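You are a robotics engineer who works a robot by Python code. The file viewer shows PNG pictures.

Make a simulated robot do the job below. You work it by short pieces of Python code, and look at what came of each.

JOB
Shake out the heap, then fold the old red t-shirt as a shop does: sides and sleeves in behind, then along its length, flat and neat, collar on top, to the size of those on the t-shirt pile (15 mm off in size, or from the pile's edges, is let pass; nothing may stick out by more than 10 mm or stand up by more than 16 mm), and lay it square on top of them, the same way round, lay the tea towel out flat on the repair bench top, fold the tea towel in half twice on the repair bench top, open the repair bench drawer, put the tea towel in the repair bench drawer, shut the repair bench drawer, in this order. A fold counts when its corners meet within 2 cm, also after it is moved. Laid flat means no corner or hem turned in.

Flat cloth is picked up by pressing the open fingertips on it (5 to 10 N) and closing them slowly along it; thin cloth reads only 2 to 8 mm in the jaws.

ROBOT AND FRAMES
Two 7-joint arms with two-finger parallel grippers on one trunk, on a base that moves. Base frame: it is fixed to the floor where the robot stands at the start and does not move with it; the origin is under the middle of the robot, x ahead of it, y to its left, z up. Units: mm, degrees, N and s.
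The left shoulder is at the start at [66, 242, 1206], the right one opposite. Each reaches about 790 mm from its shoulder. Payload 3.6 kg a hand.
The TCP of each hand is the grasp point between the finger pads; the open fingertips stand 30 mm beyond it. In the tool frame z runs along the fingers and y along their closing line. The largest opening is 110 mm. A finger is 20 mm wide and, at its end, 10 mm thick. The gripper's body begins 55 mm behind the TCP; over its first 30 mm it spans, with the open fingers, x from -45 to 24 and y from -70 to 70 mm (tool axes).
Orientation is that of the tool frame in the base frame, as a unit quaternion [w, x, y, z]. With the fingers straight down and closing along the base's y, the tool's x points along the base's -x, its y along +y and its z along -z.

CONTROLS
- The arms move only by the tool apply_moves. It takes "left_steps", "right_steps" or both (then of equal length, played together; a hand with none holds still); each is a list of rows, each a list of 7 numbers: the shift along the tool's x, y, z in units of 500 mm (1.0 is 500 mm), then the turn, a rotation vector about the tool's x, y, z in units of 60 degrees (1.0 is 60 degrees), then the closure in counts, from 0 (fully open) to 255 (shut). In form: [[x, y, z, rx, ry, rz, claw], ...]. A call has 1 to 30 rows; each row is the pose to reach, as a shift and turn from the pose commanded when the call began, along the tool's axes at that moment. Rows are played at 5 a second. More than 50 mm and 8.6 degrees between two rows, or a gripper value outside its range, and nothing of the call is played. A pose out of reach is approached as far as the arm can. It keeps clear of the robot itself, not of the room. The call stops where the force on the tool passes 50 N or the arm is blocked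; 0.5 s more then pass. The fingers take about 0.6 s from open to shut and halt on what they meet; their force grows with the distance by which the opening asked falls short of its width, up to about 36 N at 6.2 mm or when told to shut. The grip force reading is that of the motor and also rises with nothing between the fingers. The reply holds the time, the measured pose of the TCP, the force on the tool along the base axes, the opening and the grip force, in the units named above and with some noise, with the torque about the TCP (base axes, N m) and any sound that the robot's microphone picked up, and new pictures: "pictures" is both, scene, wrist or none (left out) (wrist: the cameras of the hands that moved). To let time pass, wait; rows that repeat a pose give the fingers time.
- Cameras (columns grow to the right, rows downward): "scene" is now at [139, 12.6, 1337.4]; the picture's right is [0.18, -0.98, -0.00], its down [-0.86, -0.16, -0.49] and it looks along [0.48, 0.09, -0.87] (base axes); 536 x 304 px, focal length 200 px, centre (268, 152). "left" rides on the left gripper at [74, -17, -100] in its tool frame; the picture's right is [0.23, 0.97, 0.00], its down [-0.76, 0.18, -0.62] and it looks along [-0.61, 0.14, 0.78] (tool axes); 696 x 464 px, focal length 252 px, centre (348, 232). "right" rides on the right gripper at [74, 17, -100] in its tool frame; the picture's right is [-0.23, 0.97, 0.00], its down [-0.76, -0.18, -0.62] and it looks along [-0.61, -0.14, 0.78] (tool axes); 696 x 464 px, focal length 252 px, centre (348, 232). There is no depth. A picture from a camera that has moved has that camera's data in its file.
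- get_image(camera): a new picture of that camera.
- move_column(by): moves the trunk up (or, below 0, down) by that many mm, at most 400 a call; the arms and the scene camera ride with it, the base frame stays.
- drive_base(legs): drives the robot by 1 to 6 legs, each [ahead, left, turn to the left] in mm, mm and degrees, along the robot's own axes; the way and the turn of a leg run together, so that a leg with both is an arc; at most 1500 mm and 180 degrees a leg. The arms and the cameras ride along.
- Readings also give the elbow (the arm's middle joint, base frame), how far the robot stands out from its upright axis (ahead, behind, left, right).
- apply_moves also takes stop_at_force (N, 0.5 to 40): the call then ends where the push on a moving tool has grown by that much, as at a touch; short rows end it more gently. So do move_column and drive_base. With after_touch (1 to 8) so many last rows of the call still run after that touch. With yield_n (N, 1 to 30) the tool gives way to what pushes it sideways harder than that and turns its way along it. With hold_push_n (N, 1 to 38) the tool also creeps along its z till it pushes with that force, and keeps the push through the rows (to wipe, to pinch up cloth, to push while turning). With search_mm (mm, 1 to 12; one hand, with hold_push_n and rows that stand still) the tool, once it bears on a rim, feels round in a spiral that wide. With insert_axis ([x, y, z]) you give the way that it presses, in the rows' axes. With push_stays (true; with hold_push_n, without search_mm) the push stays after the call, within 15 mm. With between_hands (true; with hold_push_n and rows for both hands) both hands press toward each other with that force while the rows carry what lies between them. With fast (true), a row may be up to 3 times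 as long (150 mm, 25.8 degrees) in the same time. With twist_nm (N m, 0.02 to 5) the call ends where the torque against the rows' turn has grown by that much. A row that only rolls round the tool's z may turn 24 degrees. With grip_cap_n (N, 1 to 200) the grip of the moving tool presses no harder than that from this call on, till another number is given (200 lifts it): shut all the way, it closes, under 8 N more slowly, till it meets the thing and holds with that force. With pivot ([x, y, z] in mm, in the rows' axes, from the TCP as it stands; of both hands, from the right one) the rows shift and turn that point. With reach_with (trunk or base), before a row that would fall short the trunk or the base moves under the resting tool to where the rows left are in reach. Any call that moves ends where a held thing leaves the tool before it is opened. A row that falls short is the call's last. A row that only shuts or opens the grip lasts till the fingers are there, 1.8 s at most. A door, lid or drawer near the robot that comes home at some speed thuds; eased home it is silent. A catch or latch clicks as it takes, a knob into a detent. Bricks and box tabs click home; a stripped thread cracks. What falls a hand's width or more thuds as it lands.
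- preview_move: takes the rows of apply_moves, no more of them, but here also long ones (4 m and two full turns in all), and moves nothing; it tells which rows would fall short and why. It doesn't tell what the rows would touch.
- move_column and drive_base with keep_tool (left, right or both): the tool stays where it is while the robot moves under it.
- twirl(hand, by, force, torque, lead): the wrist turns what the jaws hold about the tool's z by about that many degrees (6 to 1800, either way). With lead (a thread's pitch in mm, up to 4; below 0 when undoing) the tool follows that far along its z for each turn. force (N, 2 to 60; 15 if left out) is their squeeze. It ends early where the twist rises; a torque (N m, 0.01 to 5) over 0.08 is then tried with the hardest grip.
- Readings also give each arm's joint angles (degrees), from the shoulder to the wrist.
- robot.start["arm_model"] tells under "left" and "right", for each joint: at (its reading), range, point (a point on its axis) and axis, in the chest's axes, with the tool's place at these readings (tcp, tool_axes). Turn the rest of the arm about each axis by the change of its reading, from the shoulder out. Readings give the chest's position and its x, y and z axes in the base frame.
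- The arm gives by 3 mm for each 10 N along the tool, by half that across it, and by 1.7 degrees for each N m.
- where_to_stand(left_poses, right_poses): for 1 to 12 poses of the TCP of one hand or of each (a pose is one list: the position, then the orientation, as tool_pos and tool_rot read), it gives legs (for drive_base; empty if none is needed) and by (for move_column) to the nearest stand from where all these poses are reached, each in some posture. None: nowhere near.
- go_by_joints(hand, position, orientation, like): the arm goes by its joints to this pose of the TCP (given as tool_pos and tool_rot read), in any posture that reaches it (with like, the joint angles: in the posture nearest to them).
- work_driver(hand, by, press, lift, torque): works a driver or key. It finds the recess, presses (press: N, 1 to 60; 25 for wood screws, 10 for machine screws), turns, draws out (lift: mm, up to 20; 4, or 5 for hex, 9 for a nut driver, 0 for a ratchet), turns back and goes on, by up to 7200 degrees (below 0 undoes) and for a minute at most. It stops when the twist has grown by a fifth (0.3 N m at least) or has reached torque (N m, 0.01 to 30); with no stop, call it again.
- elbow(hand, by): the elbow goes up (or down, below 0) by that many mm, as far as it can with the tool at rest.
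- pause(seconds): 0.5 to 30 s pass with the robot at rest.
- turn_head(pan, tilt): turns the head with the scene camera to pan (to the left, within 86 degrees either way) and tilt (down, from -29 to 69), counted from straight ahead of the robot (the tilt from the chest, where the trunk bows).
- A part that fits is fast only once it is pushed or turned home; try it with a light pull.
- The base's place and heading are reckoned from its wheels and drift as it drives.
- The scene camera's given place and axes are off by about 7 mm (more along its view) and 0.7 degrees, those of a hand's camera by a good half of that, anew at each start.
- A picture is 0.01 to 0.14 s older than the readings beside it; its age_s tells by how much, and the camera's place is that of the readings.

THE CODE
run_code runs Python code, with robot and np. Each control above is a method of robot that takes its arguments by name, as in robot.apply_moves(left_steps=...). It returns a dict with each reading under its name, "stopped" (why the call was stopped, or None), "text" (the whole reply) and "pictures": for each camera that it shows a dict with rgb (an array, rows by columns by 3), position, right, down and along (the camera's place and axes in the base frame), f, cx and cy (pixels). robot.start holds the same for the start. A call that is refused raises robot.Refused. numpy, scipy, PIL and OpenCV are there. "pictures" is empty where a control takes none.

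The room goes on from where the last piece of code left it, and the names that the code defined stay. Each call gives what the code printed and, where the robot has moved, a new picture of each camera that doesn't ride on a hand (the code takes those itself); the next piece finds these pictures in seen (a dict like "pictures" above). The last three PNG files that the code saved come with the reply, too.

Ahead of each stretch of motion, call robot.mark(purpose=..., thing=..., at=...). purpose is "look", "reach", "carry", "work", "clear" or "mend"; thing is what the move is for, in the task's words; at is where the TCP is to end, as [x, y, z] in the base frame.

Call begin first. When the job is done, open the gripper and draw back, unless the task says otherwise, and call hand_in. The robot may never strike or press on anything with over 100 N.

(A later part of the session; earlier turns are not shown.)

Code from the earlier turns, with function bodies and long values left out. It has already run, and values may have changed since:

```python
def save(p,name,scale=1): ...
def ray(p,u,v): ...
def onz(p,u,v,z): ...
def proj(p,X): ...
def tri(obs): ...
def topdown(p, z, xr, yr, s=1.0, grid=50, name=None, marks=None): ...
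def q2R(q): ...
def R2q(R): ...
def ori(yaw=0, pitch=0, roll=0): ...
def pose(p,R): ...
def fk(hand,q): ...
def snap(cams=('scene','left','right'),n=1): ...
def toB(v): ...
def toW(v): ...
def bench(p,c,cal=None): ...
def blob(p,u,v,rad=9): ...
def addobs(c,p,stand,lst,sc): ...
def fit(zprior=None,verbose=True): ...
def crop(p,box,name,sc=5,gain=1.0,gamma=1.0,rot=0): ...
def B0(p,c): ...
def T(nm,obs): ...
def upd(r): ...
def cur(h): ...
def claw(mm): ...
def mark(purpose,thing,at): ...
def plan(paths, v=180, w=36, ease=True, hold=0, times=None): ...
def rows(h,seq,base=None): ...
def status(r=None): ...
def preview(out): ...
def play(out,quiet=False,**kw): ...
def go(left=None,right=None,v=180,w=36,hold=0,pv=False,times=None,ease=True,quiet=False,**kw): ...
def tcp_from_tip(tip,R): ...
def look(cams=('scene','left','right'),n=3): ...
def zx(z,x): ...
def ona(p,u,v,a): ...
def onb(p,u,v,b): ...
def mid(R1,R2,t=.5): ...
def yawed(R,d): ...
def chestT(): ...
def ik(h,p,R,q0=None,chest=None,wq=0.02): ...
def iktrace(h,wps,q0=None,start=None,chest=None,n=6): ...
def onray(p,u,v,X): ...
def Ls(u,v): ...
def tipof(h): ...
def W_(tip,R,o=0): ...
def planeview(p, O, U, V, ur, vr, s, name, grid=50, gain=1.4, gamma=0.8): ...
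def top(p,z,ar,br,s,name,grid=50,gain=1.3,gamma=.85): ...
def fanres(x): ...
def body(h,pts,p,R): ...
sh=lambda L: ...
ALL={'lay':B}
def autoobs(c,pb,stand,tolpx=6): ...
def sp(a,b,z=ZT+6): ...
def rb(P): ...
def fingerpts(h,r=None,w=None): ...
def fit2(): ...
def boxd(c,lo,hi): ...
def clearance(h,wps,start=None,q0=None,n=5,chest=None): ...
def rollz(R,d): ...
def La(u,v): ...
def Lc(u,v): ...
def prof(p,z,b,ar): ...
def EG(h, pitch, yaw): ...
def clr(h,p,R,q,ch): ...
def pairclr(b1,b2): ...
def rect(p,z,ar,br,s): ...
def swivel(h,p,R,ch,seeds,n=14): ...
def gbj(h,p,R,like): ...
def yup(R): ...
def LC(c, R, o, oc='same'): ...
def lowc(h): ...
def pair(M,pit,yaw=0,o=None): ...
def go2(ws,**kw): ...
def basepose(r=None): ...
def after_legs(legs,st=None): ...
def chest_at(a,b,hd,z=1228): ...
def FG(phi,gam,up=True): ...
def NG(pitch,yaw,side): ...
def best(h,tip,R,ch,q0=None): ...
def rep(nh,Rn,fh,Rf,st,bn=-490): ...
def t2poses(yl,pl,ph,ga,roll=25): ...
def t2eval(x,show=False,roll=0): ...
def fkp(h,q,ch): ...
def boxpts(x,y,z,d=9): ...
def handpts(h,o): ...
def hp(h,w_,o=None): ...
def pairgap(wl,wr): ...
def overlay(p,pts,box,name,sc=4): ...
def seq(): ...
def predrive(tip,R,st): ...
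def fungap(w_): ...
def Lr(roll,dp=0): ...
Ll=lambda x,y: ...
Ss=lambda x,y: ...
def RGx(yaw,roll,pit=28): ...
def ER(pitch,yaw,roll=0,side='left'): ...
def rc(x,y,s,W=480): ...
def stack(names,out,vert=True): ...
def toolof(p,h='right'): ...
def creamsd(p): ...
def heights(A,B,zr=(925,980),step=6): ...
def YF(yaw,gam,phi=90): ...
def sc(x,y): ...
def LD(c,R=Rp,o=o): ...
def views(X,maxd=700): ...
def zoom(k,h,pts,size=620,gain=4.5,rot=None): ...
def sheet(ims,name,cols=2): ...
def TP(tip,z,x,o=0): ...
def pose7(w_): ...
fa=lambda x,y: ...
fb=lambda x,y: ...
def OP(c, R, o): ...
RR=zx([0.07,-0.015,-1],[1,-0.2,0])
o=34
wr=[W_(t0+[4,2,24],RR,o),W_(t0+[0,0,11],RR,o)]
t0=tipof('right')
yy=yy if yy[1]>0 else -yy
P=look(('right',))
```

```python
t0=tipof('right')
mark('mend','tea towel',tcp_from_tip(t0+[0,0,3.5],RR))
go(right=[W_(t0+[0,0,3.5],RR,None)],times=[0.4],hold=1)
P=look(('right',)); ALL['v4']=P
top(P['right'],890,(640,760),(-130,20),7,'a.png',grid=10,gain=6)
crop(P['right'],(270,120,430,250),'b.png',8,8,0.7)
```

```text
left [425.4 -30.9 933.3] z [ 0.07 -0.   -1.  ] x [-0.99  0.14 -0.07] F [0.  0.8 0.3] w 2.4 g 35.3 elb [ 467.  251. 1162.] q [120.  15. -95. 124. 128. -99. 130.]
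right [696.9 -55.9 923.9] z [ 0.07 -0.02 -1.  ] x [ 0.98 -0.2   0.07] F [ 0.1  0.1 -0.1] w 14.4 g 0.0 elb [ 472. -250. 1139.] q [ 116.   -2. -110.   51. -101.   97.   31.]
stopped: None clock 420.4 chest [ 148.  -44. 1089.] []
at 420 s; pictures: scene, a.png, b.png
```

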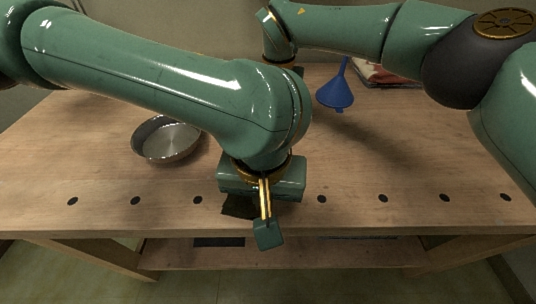

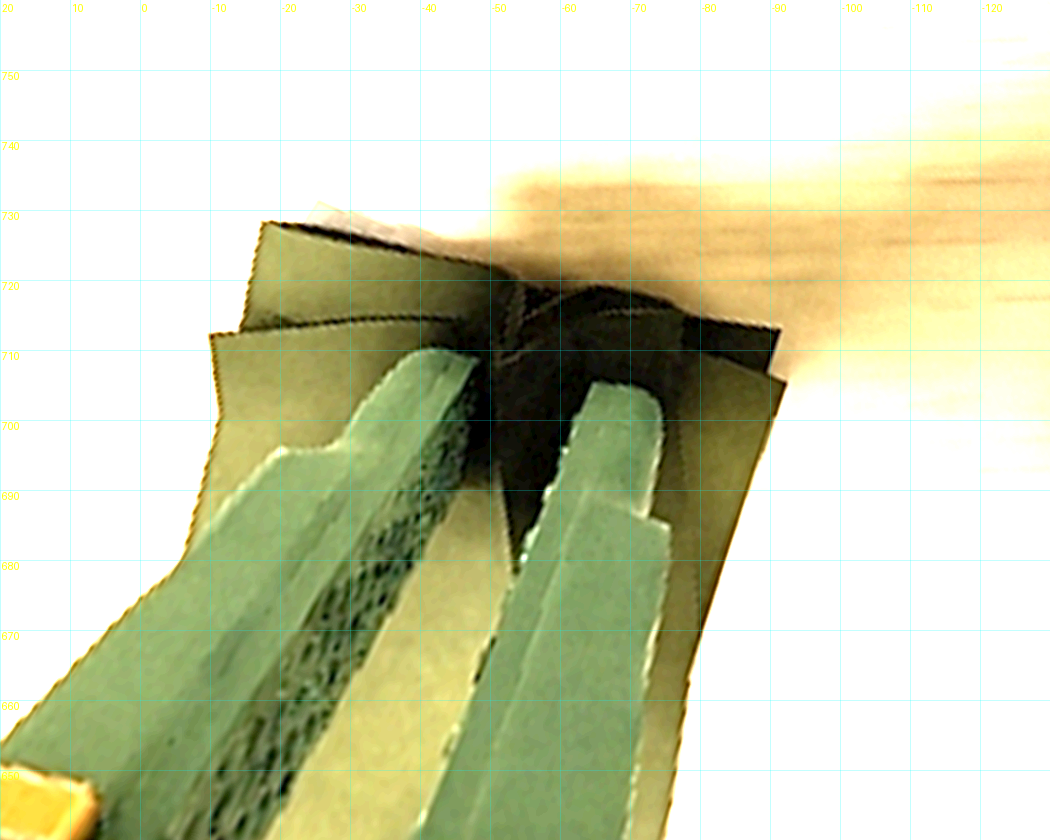

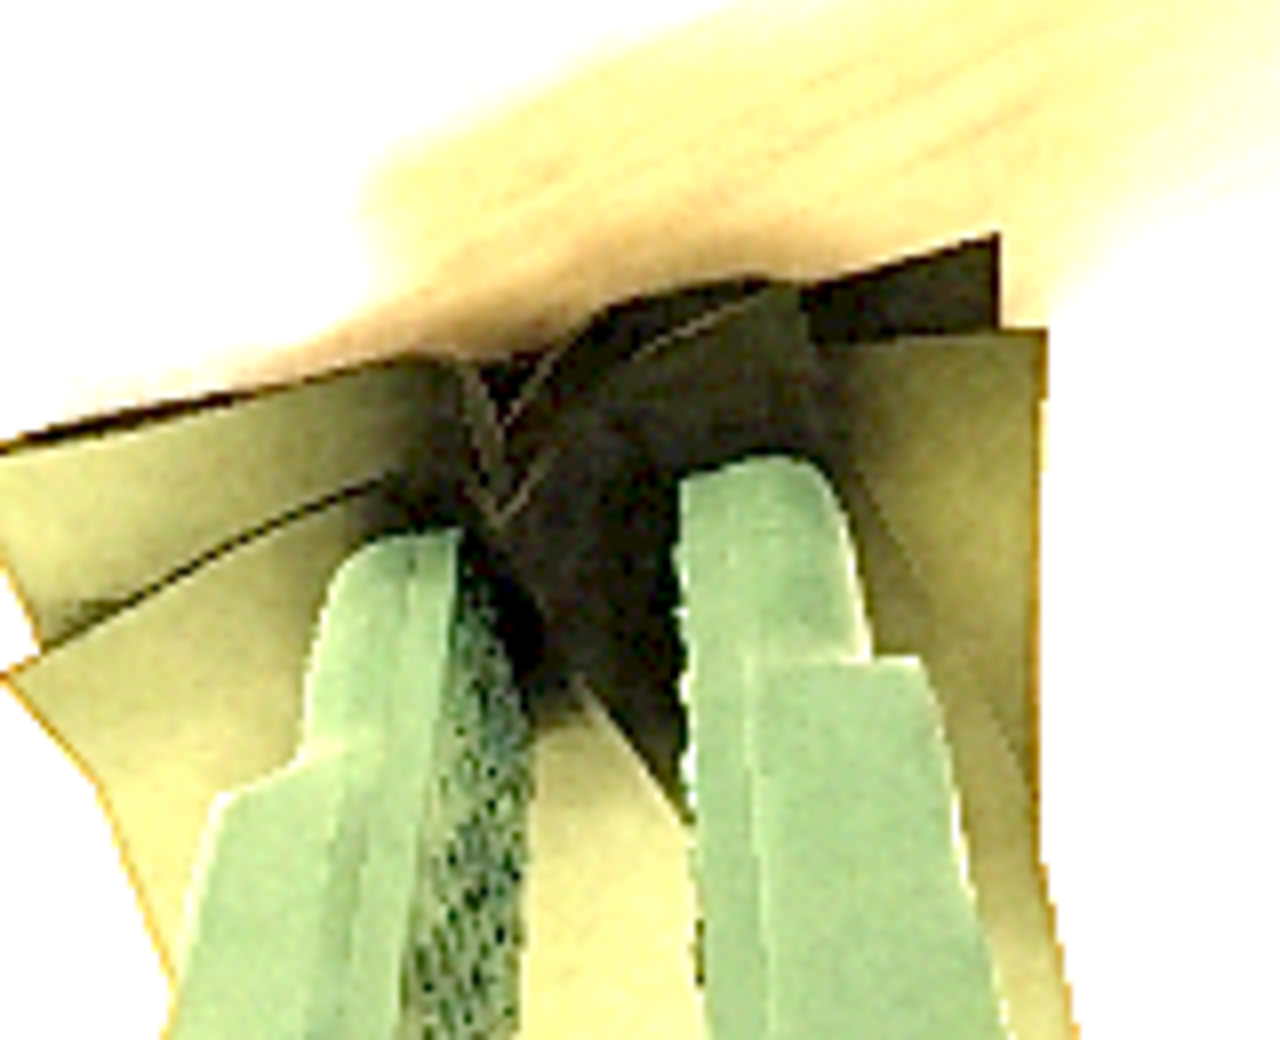

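```python
P=look(('left',),n=6); ALL['v5']=P
crop(P['left'],(290,100,490,250),'a.png',7,4.5,0.8)
crop(ALL['u9']['left'],(325,120,475,215),'b.png',10,4.5,0.8)
p=ALL['v4']['right']
crop(p,(300,140,410,215),'c.png',13,14,0.9)
```

```text
at 420 s; pictures: a.png, b.png, c.png
```

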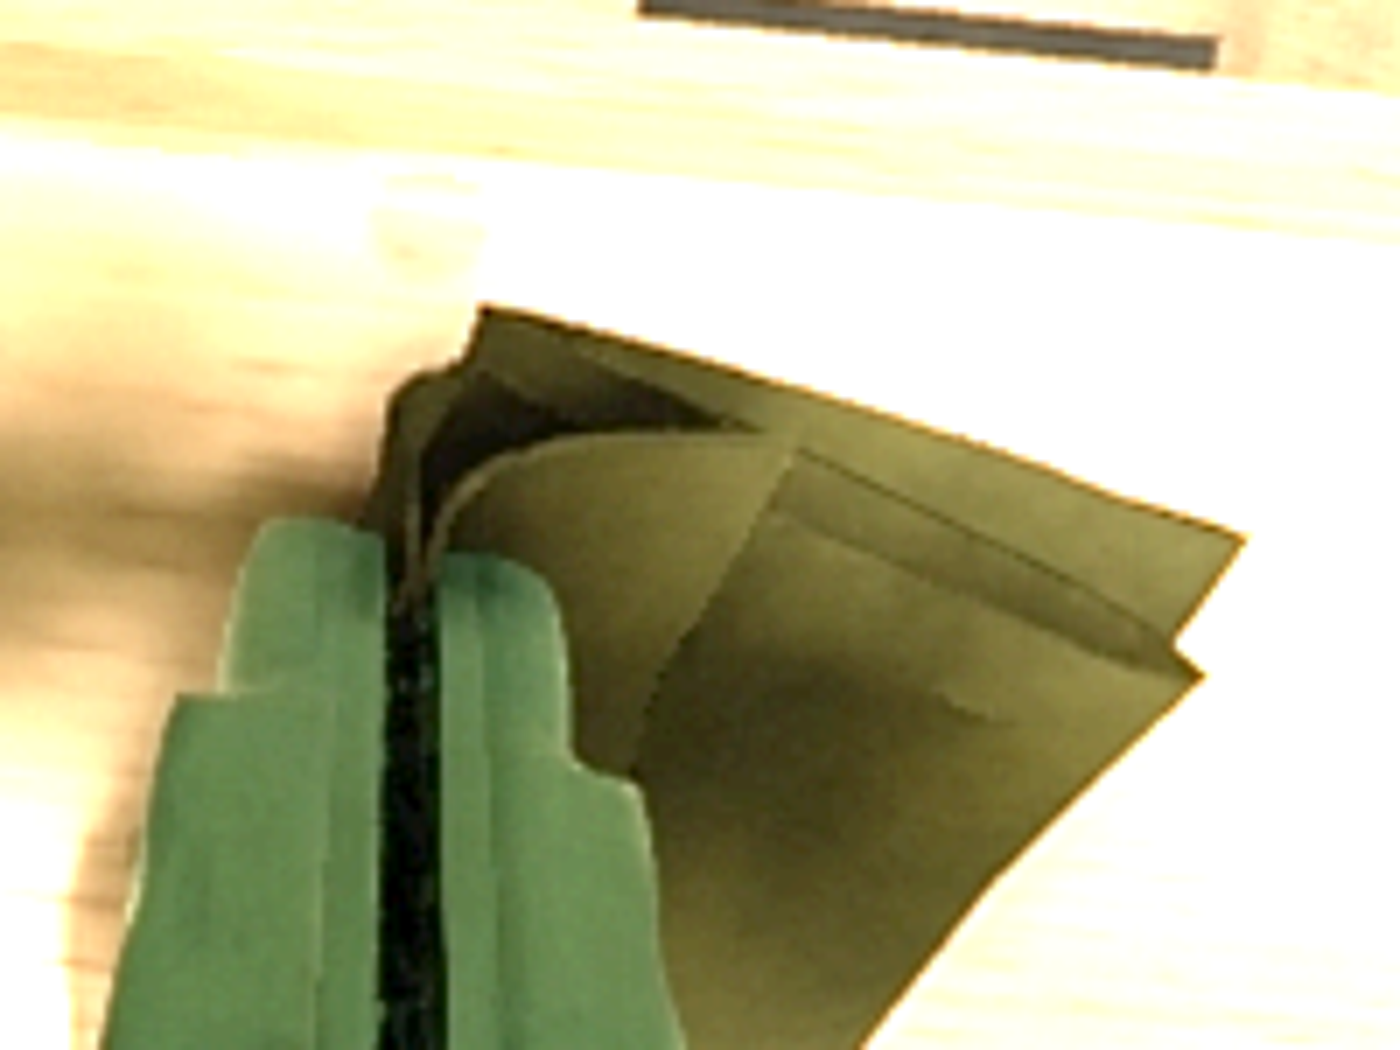

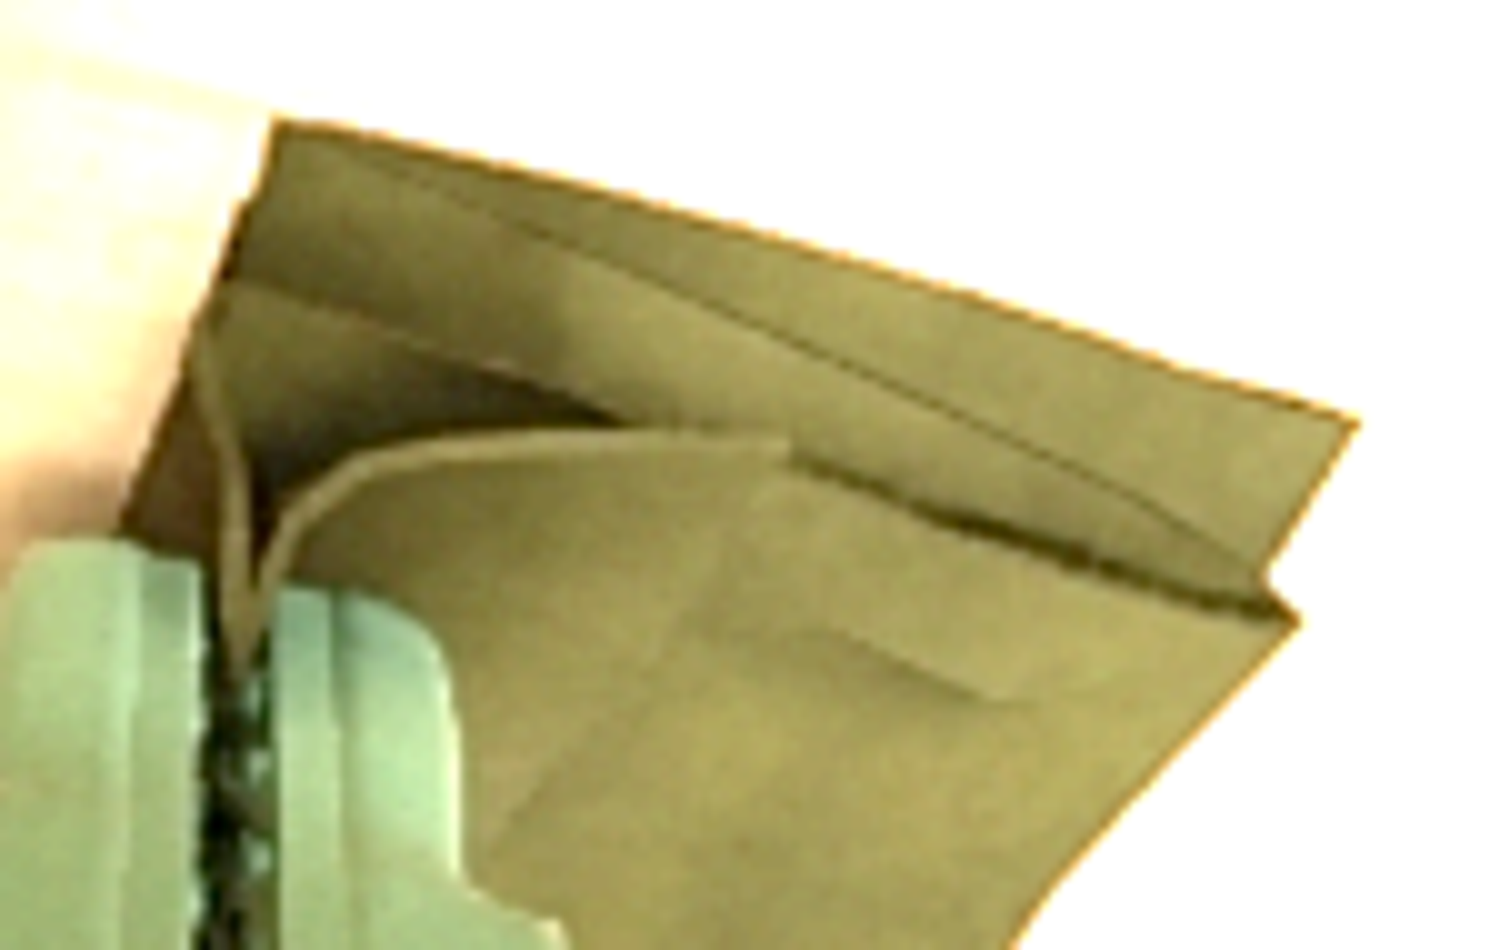

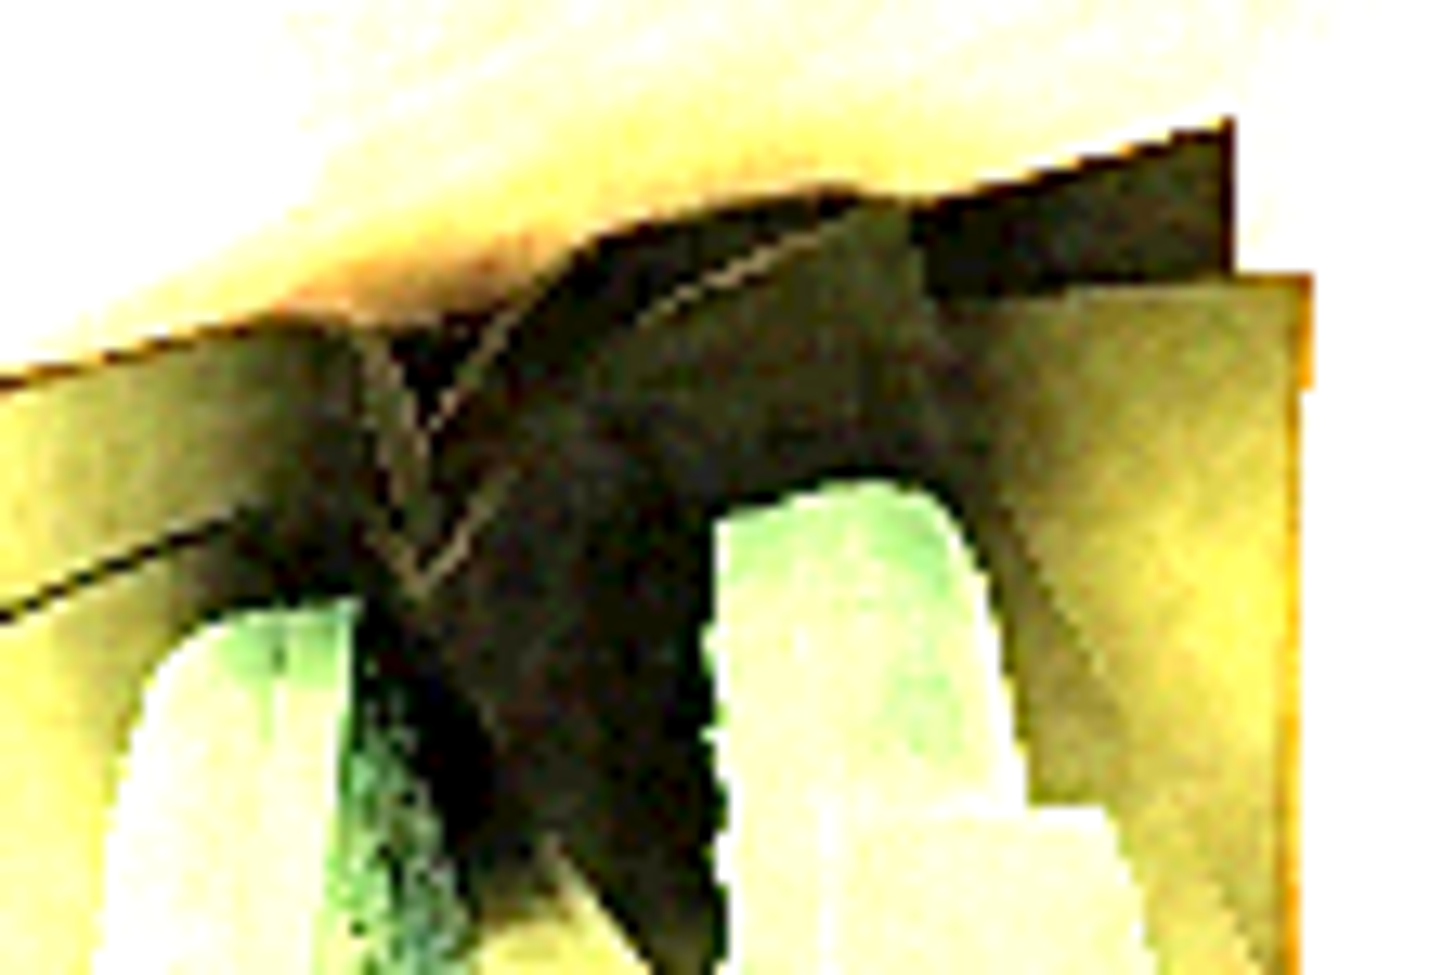

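```python
tr=tipof('right'); Rr0=cur('right')[1]; Rl0=cur('left')[1]
RW=zx([0.25,0.55,-0.8],[1,0,0]); RH=zx([0.72,-0.1,-0.68],[0,1,0.2])
wr=[W_(tr+[0,-4,6],Rr0,30),W_(tr+[-10,-25,60],Rr0,36),(np.array([620,-200,1030.]),mid(Rr0,RW,0.6),40),(np.array([550,-290,1060.]),RW,40),(np.array([550,-290,1060.]),RW,40)]
tl=tipof('left')
wl=[W_(tl,Rl0,0),W_(tl+[0,0,10],Rl0,0),W_([455,-25,1010],mid(Rl0,RH,0.15),0),W_([520,-10,1160],mid(Rl0,RH,0.55),0),W_([560,0,1310],RH,0)]
clearance('left',wl,n=3); clearance('right',wr,n=3)
print([pairgap(a_,b_) for a_,b_ in zip(wl,wr)])
ok=go(left=wl,right=wr,v=150,pv=True)
```

```text
left [425. -31. 933.] q [119.  15. -95. 123. 128. -99. 129.] err 0.0 elb [ 467.  251. 1161.] fan/funnel/bench/other [498. 309.  99. 119.]
left [425. -31. 943.] q [121.  15. -94. 123. 130. -99. 129.] err 0.0 elb [ 465.  252. 1169.] fan/funnel/bench/other [497. 310. 102. 121.]
left [ 450.  -27. 1039.] q [ 133.   15.  -88.  115.  145. -112.  115.] err 0.0 elb [ 440.  250. 1230.] fan/funnel/bench/other [487. 323. 138. 148.]
left [ 506.  -13. 1186.] q [ 142.   15.  -78.  100.  152. -137.   81.] err 0.0 elb [ 411.  248. 1276.] fan/funnel/bench/other [491. 360. 234. 195.]
left [ 538.    3. 1330.] q [ 137.   11.  -52.   87.  146. -162.   41.] err 0.0 elb [ 421.  235. 1265.] fan/funnel/bench/other [537. 393. 245. 283.]
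right [697. -60. 930.] q [ 117.   -1. -110.   51. -101.   97.   30.] err 0.0 elb [ 472. -253. 1143.] fan/funnel/bench/other [294. 125.  90. 109.]
right [687. -81. 984.] q [ 124.    4. -109.   57. -100.  102.   29.] err 0.0 elb [ 465. -278. 1178.] fan/funnel/bench/other [273. 124. 112. 104.]
right [ 620. -200. 1030.] q [126.  44. -97.  99. -97.  87.  37.] err 0.0 elb [ 395. -481. 1170.] fan/funnel/bench/other [124. 111. 155. 120.]
right [ 550. -290. 1060.] q [126.  71. -91. 114. -86.  83.  25.] err 0.0 elb [ 287. -570. 1131.] fan/funnel/bench/other [127. 162. 167. 188.]
right [ 550. -290. 1060.] q [126.  71. -91. 114. -86.  83.  25.] err 0.0 elb [ 287. -570. 1131.] fan/funnel/bench/other [127. 210. 171. 256.]
[173.8, 169.4, 119.9, 184.8, 295.7]
rows 20
PREVIEW every row is in reach
at 420 s; pictures: scene
```

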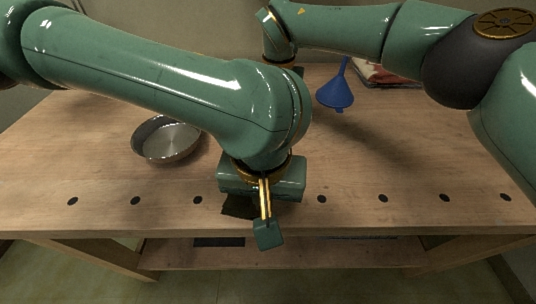

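```python
status()
mark('carry','tea towel',wl[3][0])
go(left=wl[:4],right=wr[:4],v=150,hold=2)
P=look(); ALL['v6']=P
crop(P['right'],(0,0,696,464),'a.png',2,2.2,0.8)
crop(P['left'],(0,0,696,464),'b.png',2,2.2,0.8)
crop(P['scene'],(150,0,400,260),'c.png',5,2.2,0.8)
```

```text
left [425.4 -30.9 933.3] z [ 0.07 -0.   -1.  ] x [-0.99  0.14 -0.07] F [0.  0.8 0.3] w 2.4 g 35.3 elb [ 467.  251. 1162.] q [120.  15. -95. 124. 128. -99. 130.]
right [696.9 -55.9 923.9] z [ 0.07 -0.02 -1.  ] x [ 0.98 -0.2   0.07] F [ 0.1  0.1 -0.1] w 14.4 g 0.0 elb [ 472. -250. 1139.] q [ 116.   -2. -110.   51. -101.   97.   31.]
stopped: None clock 420.4 chest [ 148.  -44. 1089.] []
left [ 506.   -12.5 1186.7] z [ 0.48  0.1  -0.87] x [-0.5   0.85 -0.18] F [-0.4  1.   0. ] w 2.5 g 35.8 elb [ 404.  250. 1283.] q [ 144.   15.  -81.  100.  152. -134.   78.]
right [ 550.4 -290.9 1059.5] z [ 0.25  0.55 -0.8 ] x [ 0.97 -0.14  0.21] F [-0.1  1.3 -0.1] w 40.5 g 0.1 elb [ 287. -571. 1130.] q [125.  71. -90. 114. -86.  83.  25.]
stopped: None clock 423.8 chest [ 149.  -44. 1088.] []
at 425 s; pictures: scene, a.png, b.png, c.png
```

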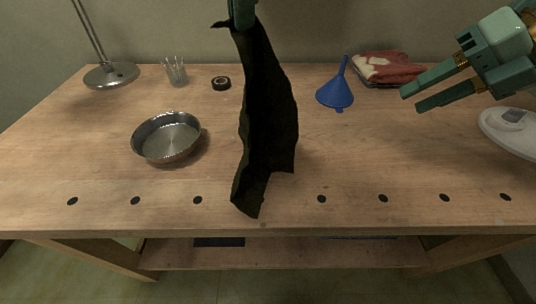

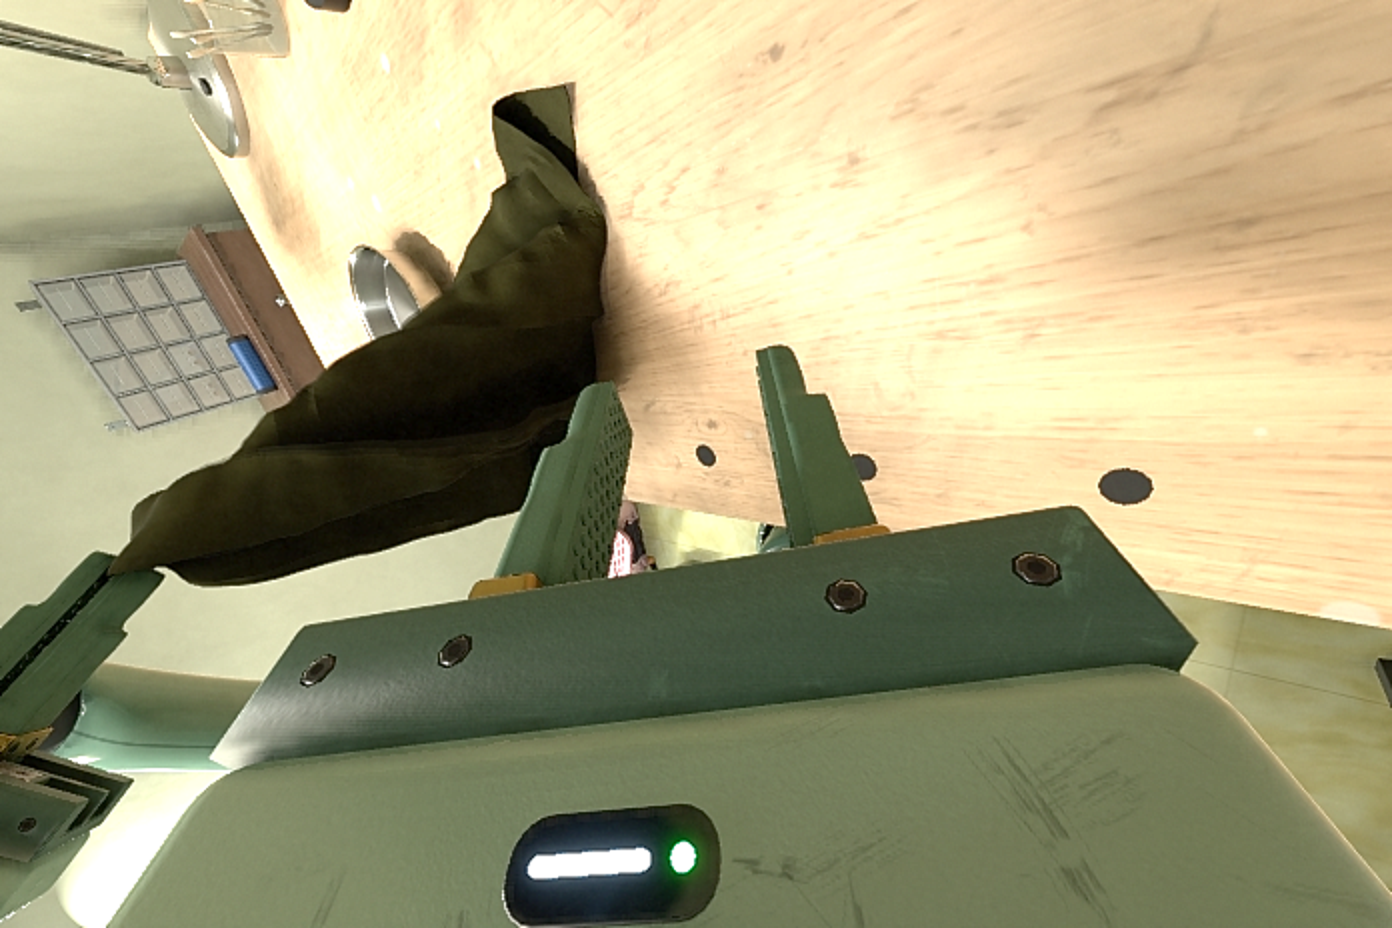

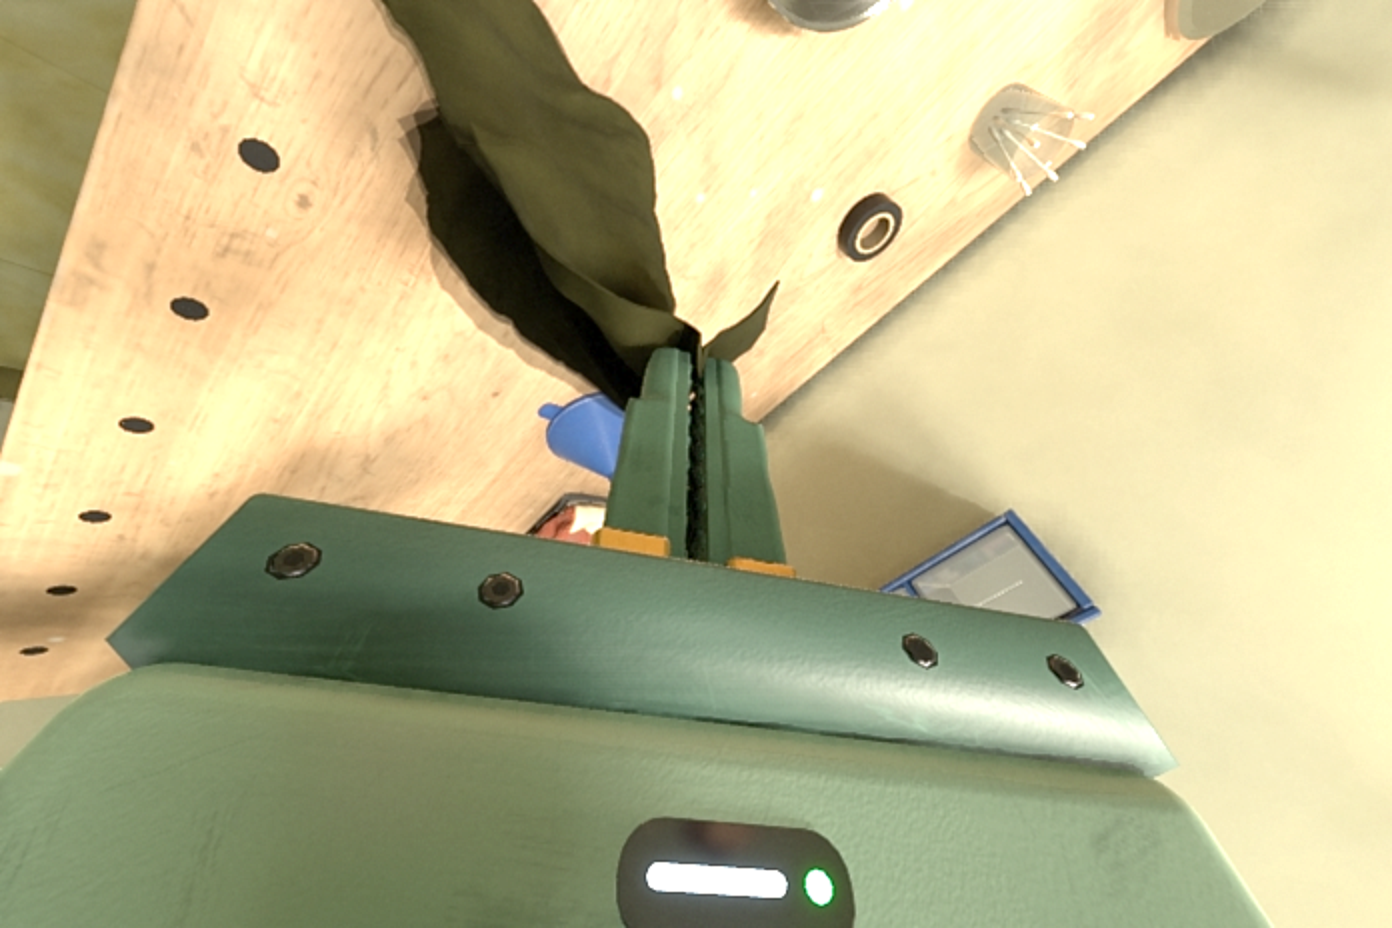

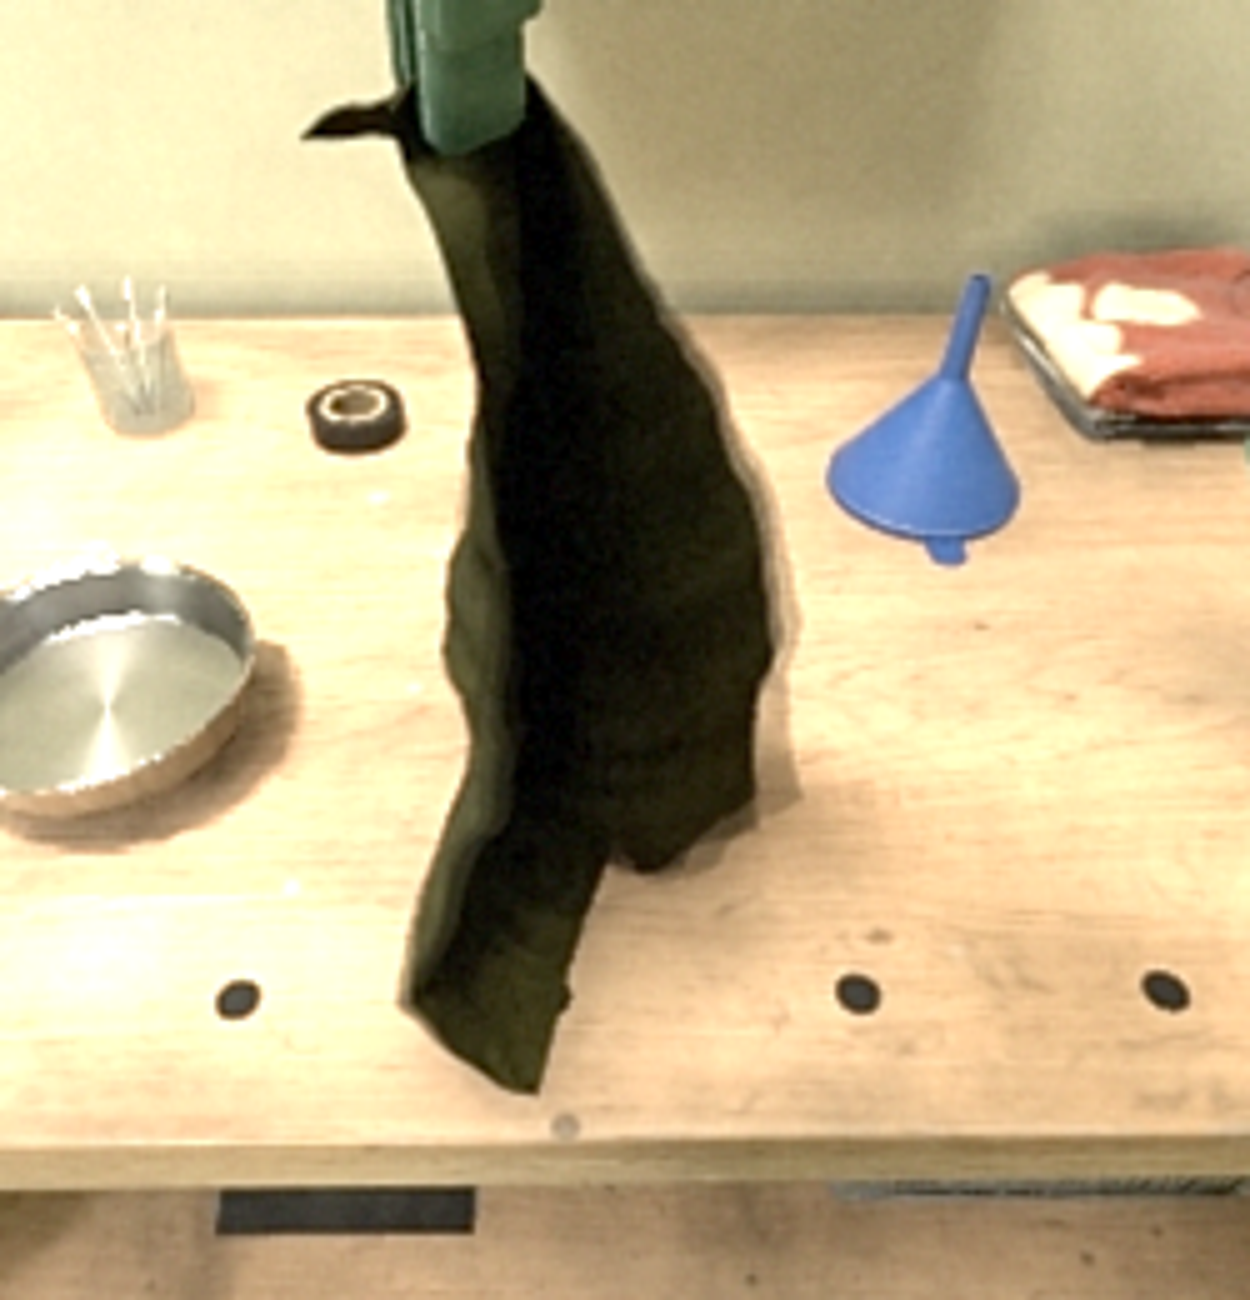

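```python
import time
time.sleep(1.5)
P=look(); ALL['v7']=P
print(P['right']['position'],P['left']['position'],P['scene']['position'])
crop(P['right'],(40,20,340,310),'a.png',4.5,5,0.7,rot=-90)
crop(P['left'],(170,0,420,220),'b.png',5,4,0.7)
crop(P['scene'],(200,0,320,230),'c.png',6,6,0.7)
```

```text
[ 597.10174771 -372.22729659 1143.1230061 ] [ 411.68437014   29.72775808 1252.38046139] [ 271.57247283  -37.20364221 1235.35735222]
at 428 s; pictures: a.png, b.png, c.png
```

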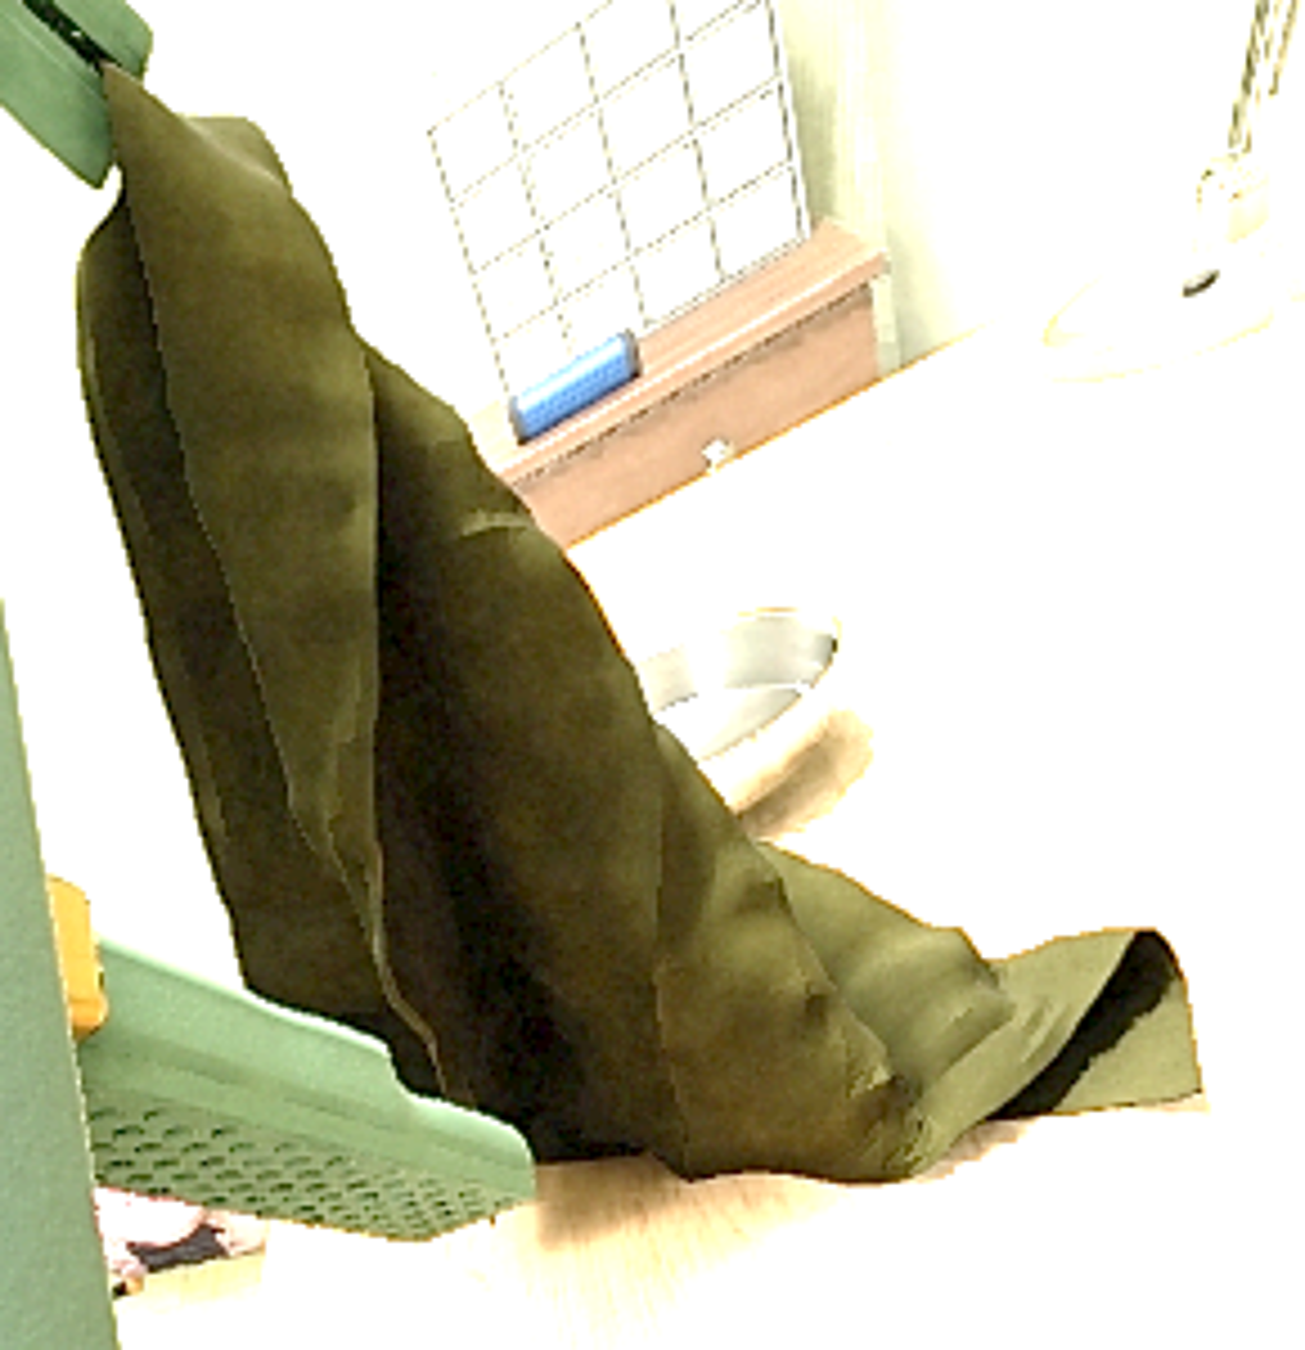

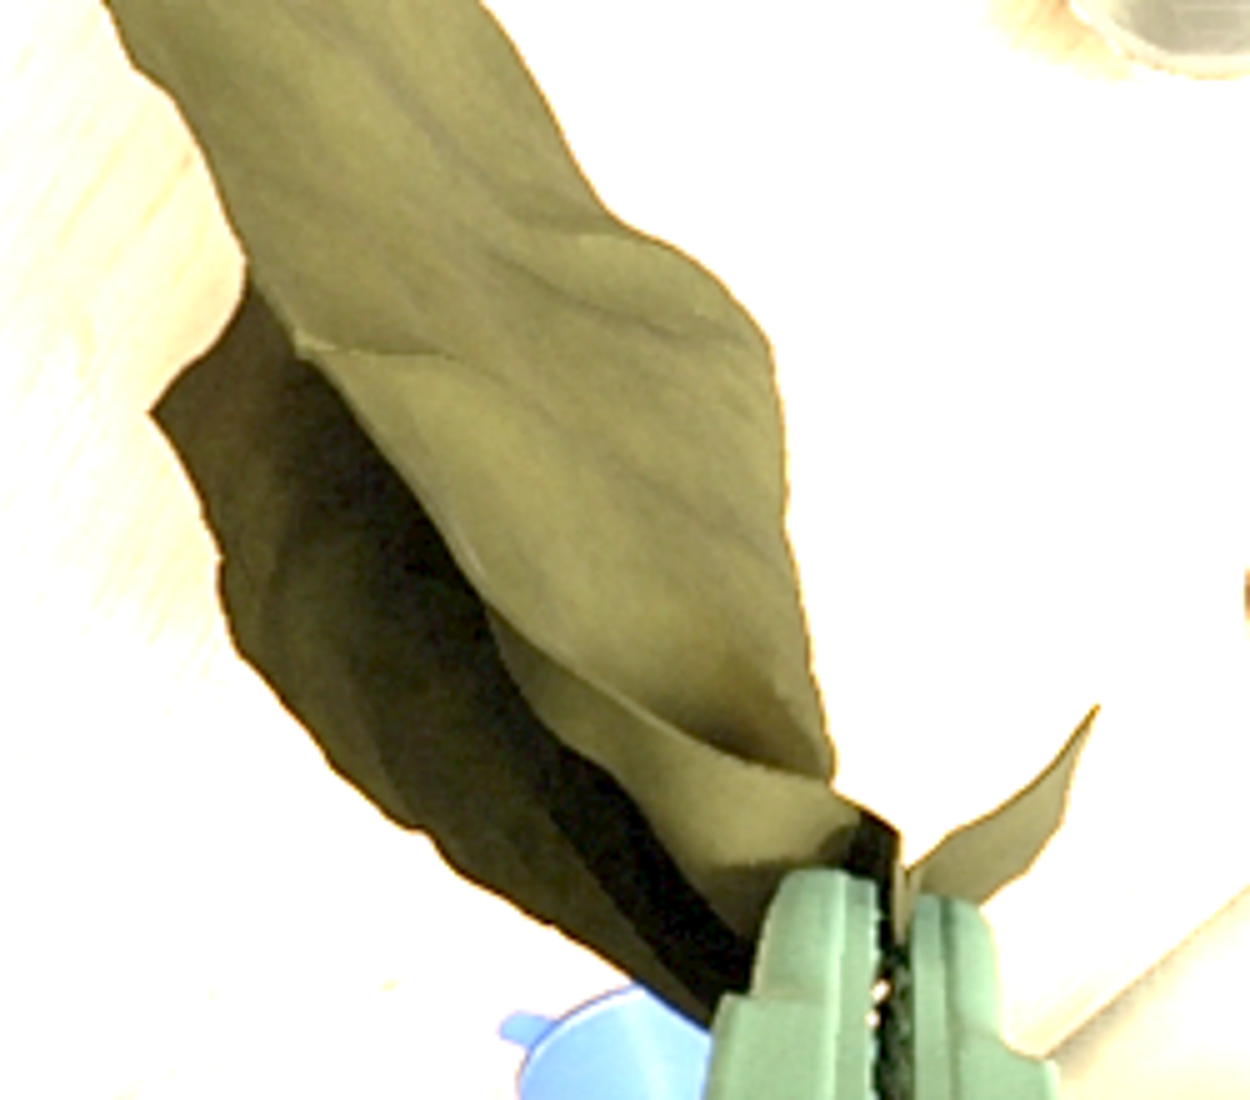

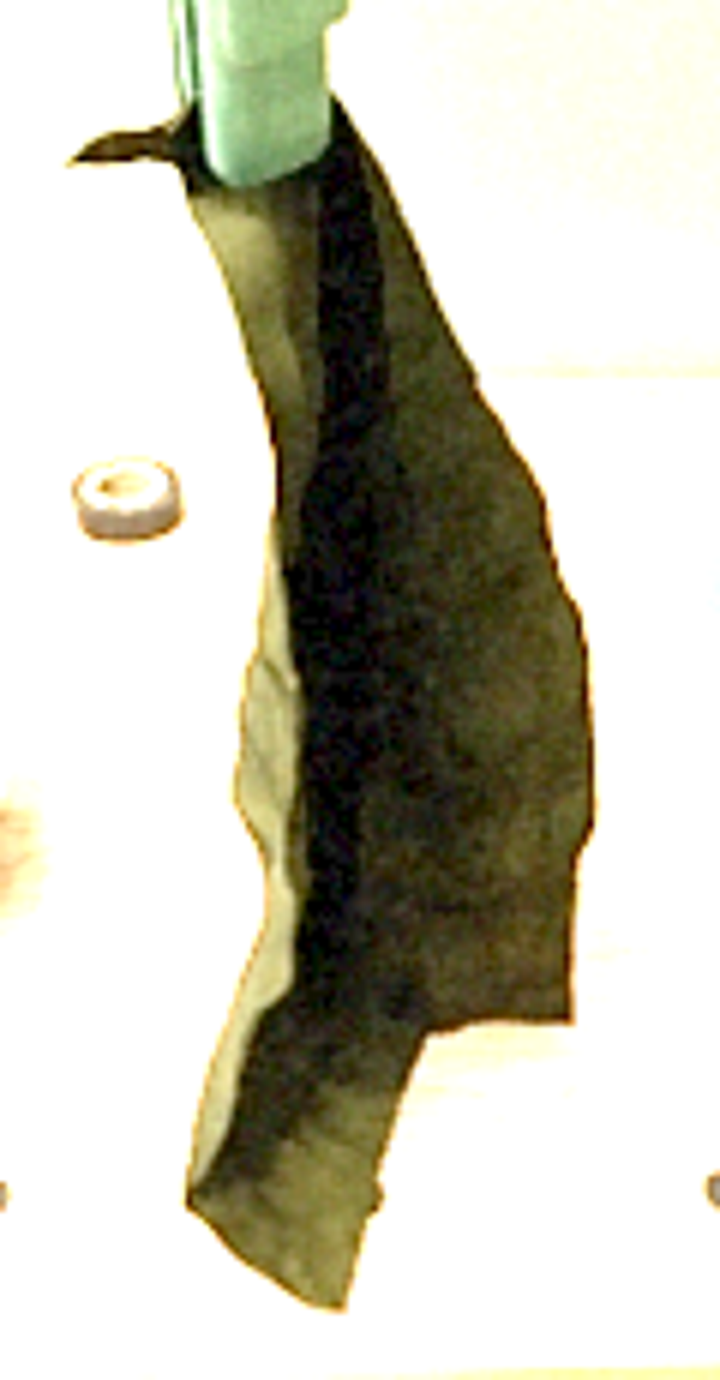

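```python
S,L,Rc=P['scene'],P['left'],P['right']
fs=lambda x,y:(200+x/6-.5,y/6-.5); fl=lambda x,y:(170+x/5-.5,y/5-.5)
def fr(x,y): # rot -90 (clockwise) of crop (40,20,340,310) at 4.5
    return (40+y/4.5-.5, 310-x/4.5-.5)
X,e=tri([(S,*fs(572,1022)),(L,*fl(150,410))]); print('R',X,e,np.linalg.norm(X-tipof('left')), proj(Rc,X))
for nm,a_,b_ in [('kink1',(577,860),(220,560)),('kink2',(585,620),(420,828))]:
    Y,e=tri([(S,*fs(*a_)),(L,*fl(*b_))]); q=proj(Rc,Y); print(nm,Y.round(),e,((310-q[1])*4.5).round(),((q[0]-40)*4.5).round())
print('E',onz(S,*fs(345,1310),884),onz(S,*fs(188,1200),890),onz(S,*fs(425,1032),884))
for xy in [(1200,1097),(1150,928),(688,1178),(880,1183),(540,1160)]:
    print(xy,onz(Rc,*fr(*xy),888).round())
for xy in [(440,1080),(430,1035),(385,985),(375,930),(290,810),(180,450)]:
    print(xy,[ (onb(Rc,*fr(*xy),b).round()) for b in (-80,-100)])
```

```text
R [498.57026485 -87.07651005 917.59997221] [1.6, 1.6] 255.91773748283046 [305.78413079 207.35394414]
kink1 [501. -81. 990.] [2.5, 2.5] 377.0 997.0
kink2 [ 531.  -80. 1050.] [0.8, 0.8] 382.0 747.0
E [417.08863514 -16.7825501  884.        ] [450.05356391  33.79752786 890.        ] [519.07892359 -41.22226333 884.        ]
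(1200, 1097) [ 699. -100.  888.]
(1150, 928) [712. -22. 888.]
(688, 1178) [567. -74. 888.]
(880, 1183) [ 620. -100.  888.]
(540, 1160) [517. -42. 888.]
(440, 1080) [array([508., -80., 958.]), array([ 514., -100.,  970.])]
(430, 1035) [array([511., -80., 973.]), array([ 517., -100.,  985.])]
(385, 985) [array([506., -80., 993.]), array([ 512., -100., 1003.])]
(375, 930) [array([ 510.,  -80., 1009.]), array([ 516., -100., 1018.])]
(290, 810) [array([ 504.,  -80., 1046.]), array([ 510., -100., 1053.])]
(180, 450) [array([ 517.,  -80., 1119.]), array([ 523., -100., 1121.])]
at 428 s; pictures: none, as the robot has not moved
```

```python
def SG(az,pitch):  # side grasp, heading az (deg from +a toward +b), camera up
    z=[np.cos(np.radians(az))*np.cos(np.radians(pitch)),np.sin(np.radians(az))*np.cos(np.radians(pitch)),-np.sin(np.radians(pitch))]
    return zx(z,[0,0,1])
Rc_=X+[3,5,0]   # in the right arm's frame
Rs=SG(64,17); zs=Rs.apply([0,0,1]); p0,R0=cur('right')
pre=Rc_+[0,0,16]-zs*30
wr=[(np.array([500,-235,1020.]),mid(R0,Rs,0.6),44),W_(pre,Rs,44)]
wg=[W_(Rc_+[0,0,16]+zs*22,Rs,44)]
clearance('right',wr+wg,n=5)
print([pairgap((*cur('left'),2),w_) for w_ in wr+wg])
ok=go(right=wr+wg,v=140,w=40,pv=True)
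```

```text
right [ 500. -235. 1020.] q [114.  84. -92. 139. -90.  41.   9.] err 0.0 elb [ 227. -593. 1093.] fan/funnel/bench/other [138. 210. 107. 266.]
right [ 476. -134.  951.] q [  82.   69.  -86.  144. -150.   20.   34.] err 0.0 elb [ 295. -567. 1033.] fan/funnel/bench/other [192. 202.  41. 229.]
right [498. -89. 936.] q [  78.   57.  -83.  138. -159.   27.   36.] err 0.0 elb [ 341. -531.  999.] fan/funnel/bench/other [170. 187.  26. 181.]
[176.6, 157.3, 152.3]
rows 13
PREVIEW right hand would fall short: row 9, 10 (row 9: joint 4 at its end (1 is at the shoulder); short by 22.0 mm and 5.0 degrees; another posture of the arm reaches the last pose; with reach_with the robot looks for a place from which the rows are in reach)
at 428 s; pictures: scene
```

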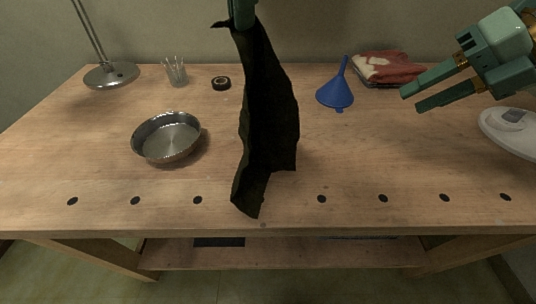

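```python
for az,pt in ((76,18),(80,20)):
    Rs=SG(az,pt); zs=Rs.apply([0,0,1])
    pre=Rc_+[0,0,16]-zs*30
    wr=[(np.array([520,-230,1020.]),mid(R0,Rs,0.6),44),W_(pre,Rs,44)]
    wg=[W_(Rc_+[0,0,18]+zs*22,Rs,44)]
    clearance('right',wr+wg,n=5)
    ok=go(right=wr+wg,v=140,w=40,pv=True)
```

```text
right [ 520. -230. 1020.] q [110.  79. -89. 131. -75.  43. -10.] err 0.0 elb [ 252. -587. 1093.] fan/funnel/bench/other [133. 206. 105. 260.]
right [ 488. -137.  952.] q [ 90.  68. -90. 134. -72.  17. -42.] err 0.0 elb [ 305. -564. 1047.] fan/funnel/bench/other [165. 174.  44. 230.]
right [500. -89. 938.] q [  92.   57.  -95.  131. -103.   13.   -9.] err 0.0 elb [ 354. -532. 1040.] fan/funnel/bench/other [145. 171.  29. 180.]
rows 13
PREVIEW every row is in reach
right [ 520. -230. 1020.] q [109.  78. -88. 129. -72.  46. -16.] err 0.0 elb [ 257. -585. 1093.] fan/funnel/bench/other [132. 206. 106. 259.]
right [ 492. -138.  954.] q [ 90.  66. -87. 131. -66.  25. -52.] err 0.0 elb [ 312. -560. 1046.] fan/funnel/bench/other [159. 166.  48. 230.]
right [500. -89. 938.] q [ 96.  56. -97. 129. -79.  16. -33.] err 0.0 elb [ 360. -529. 1050.] fan/funnel/bench/other [138. 165.  32. 180.]
rows 14
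PREVIEW every row is in reach
at 428 s; pictures: scene
```

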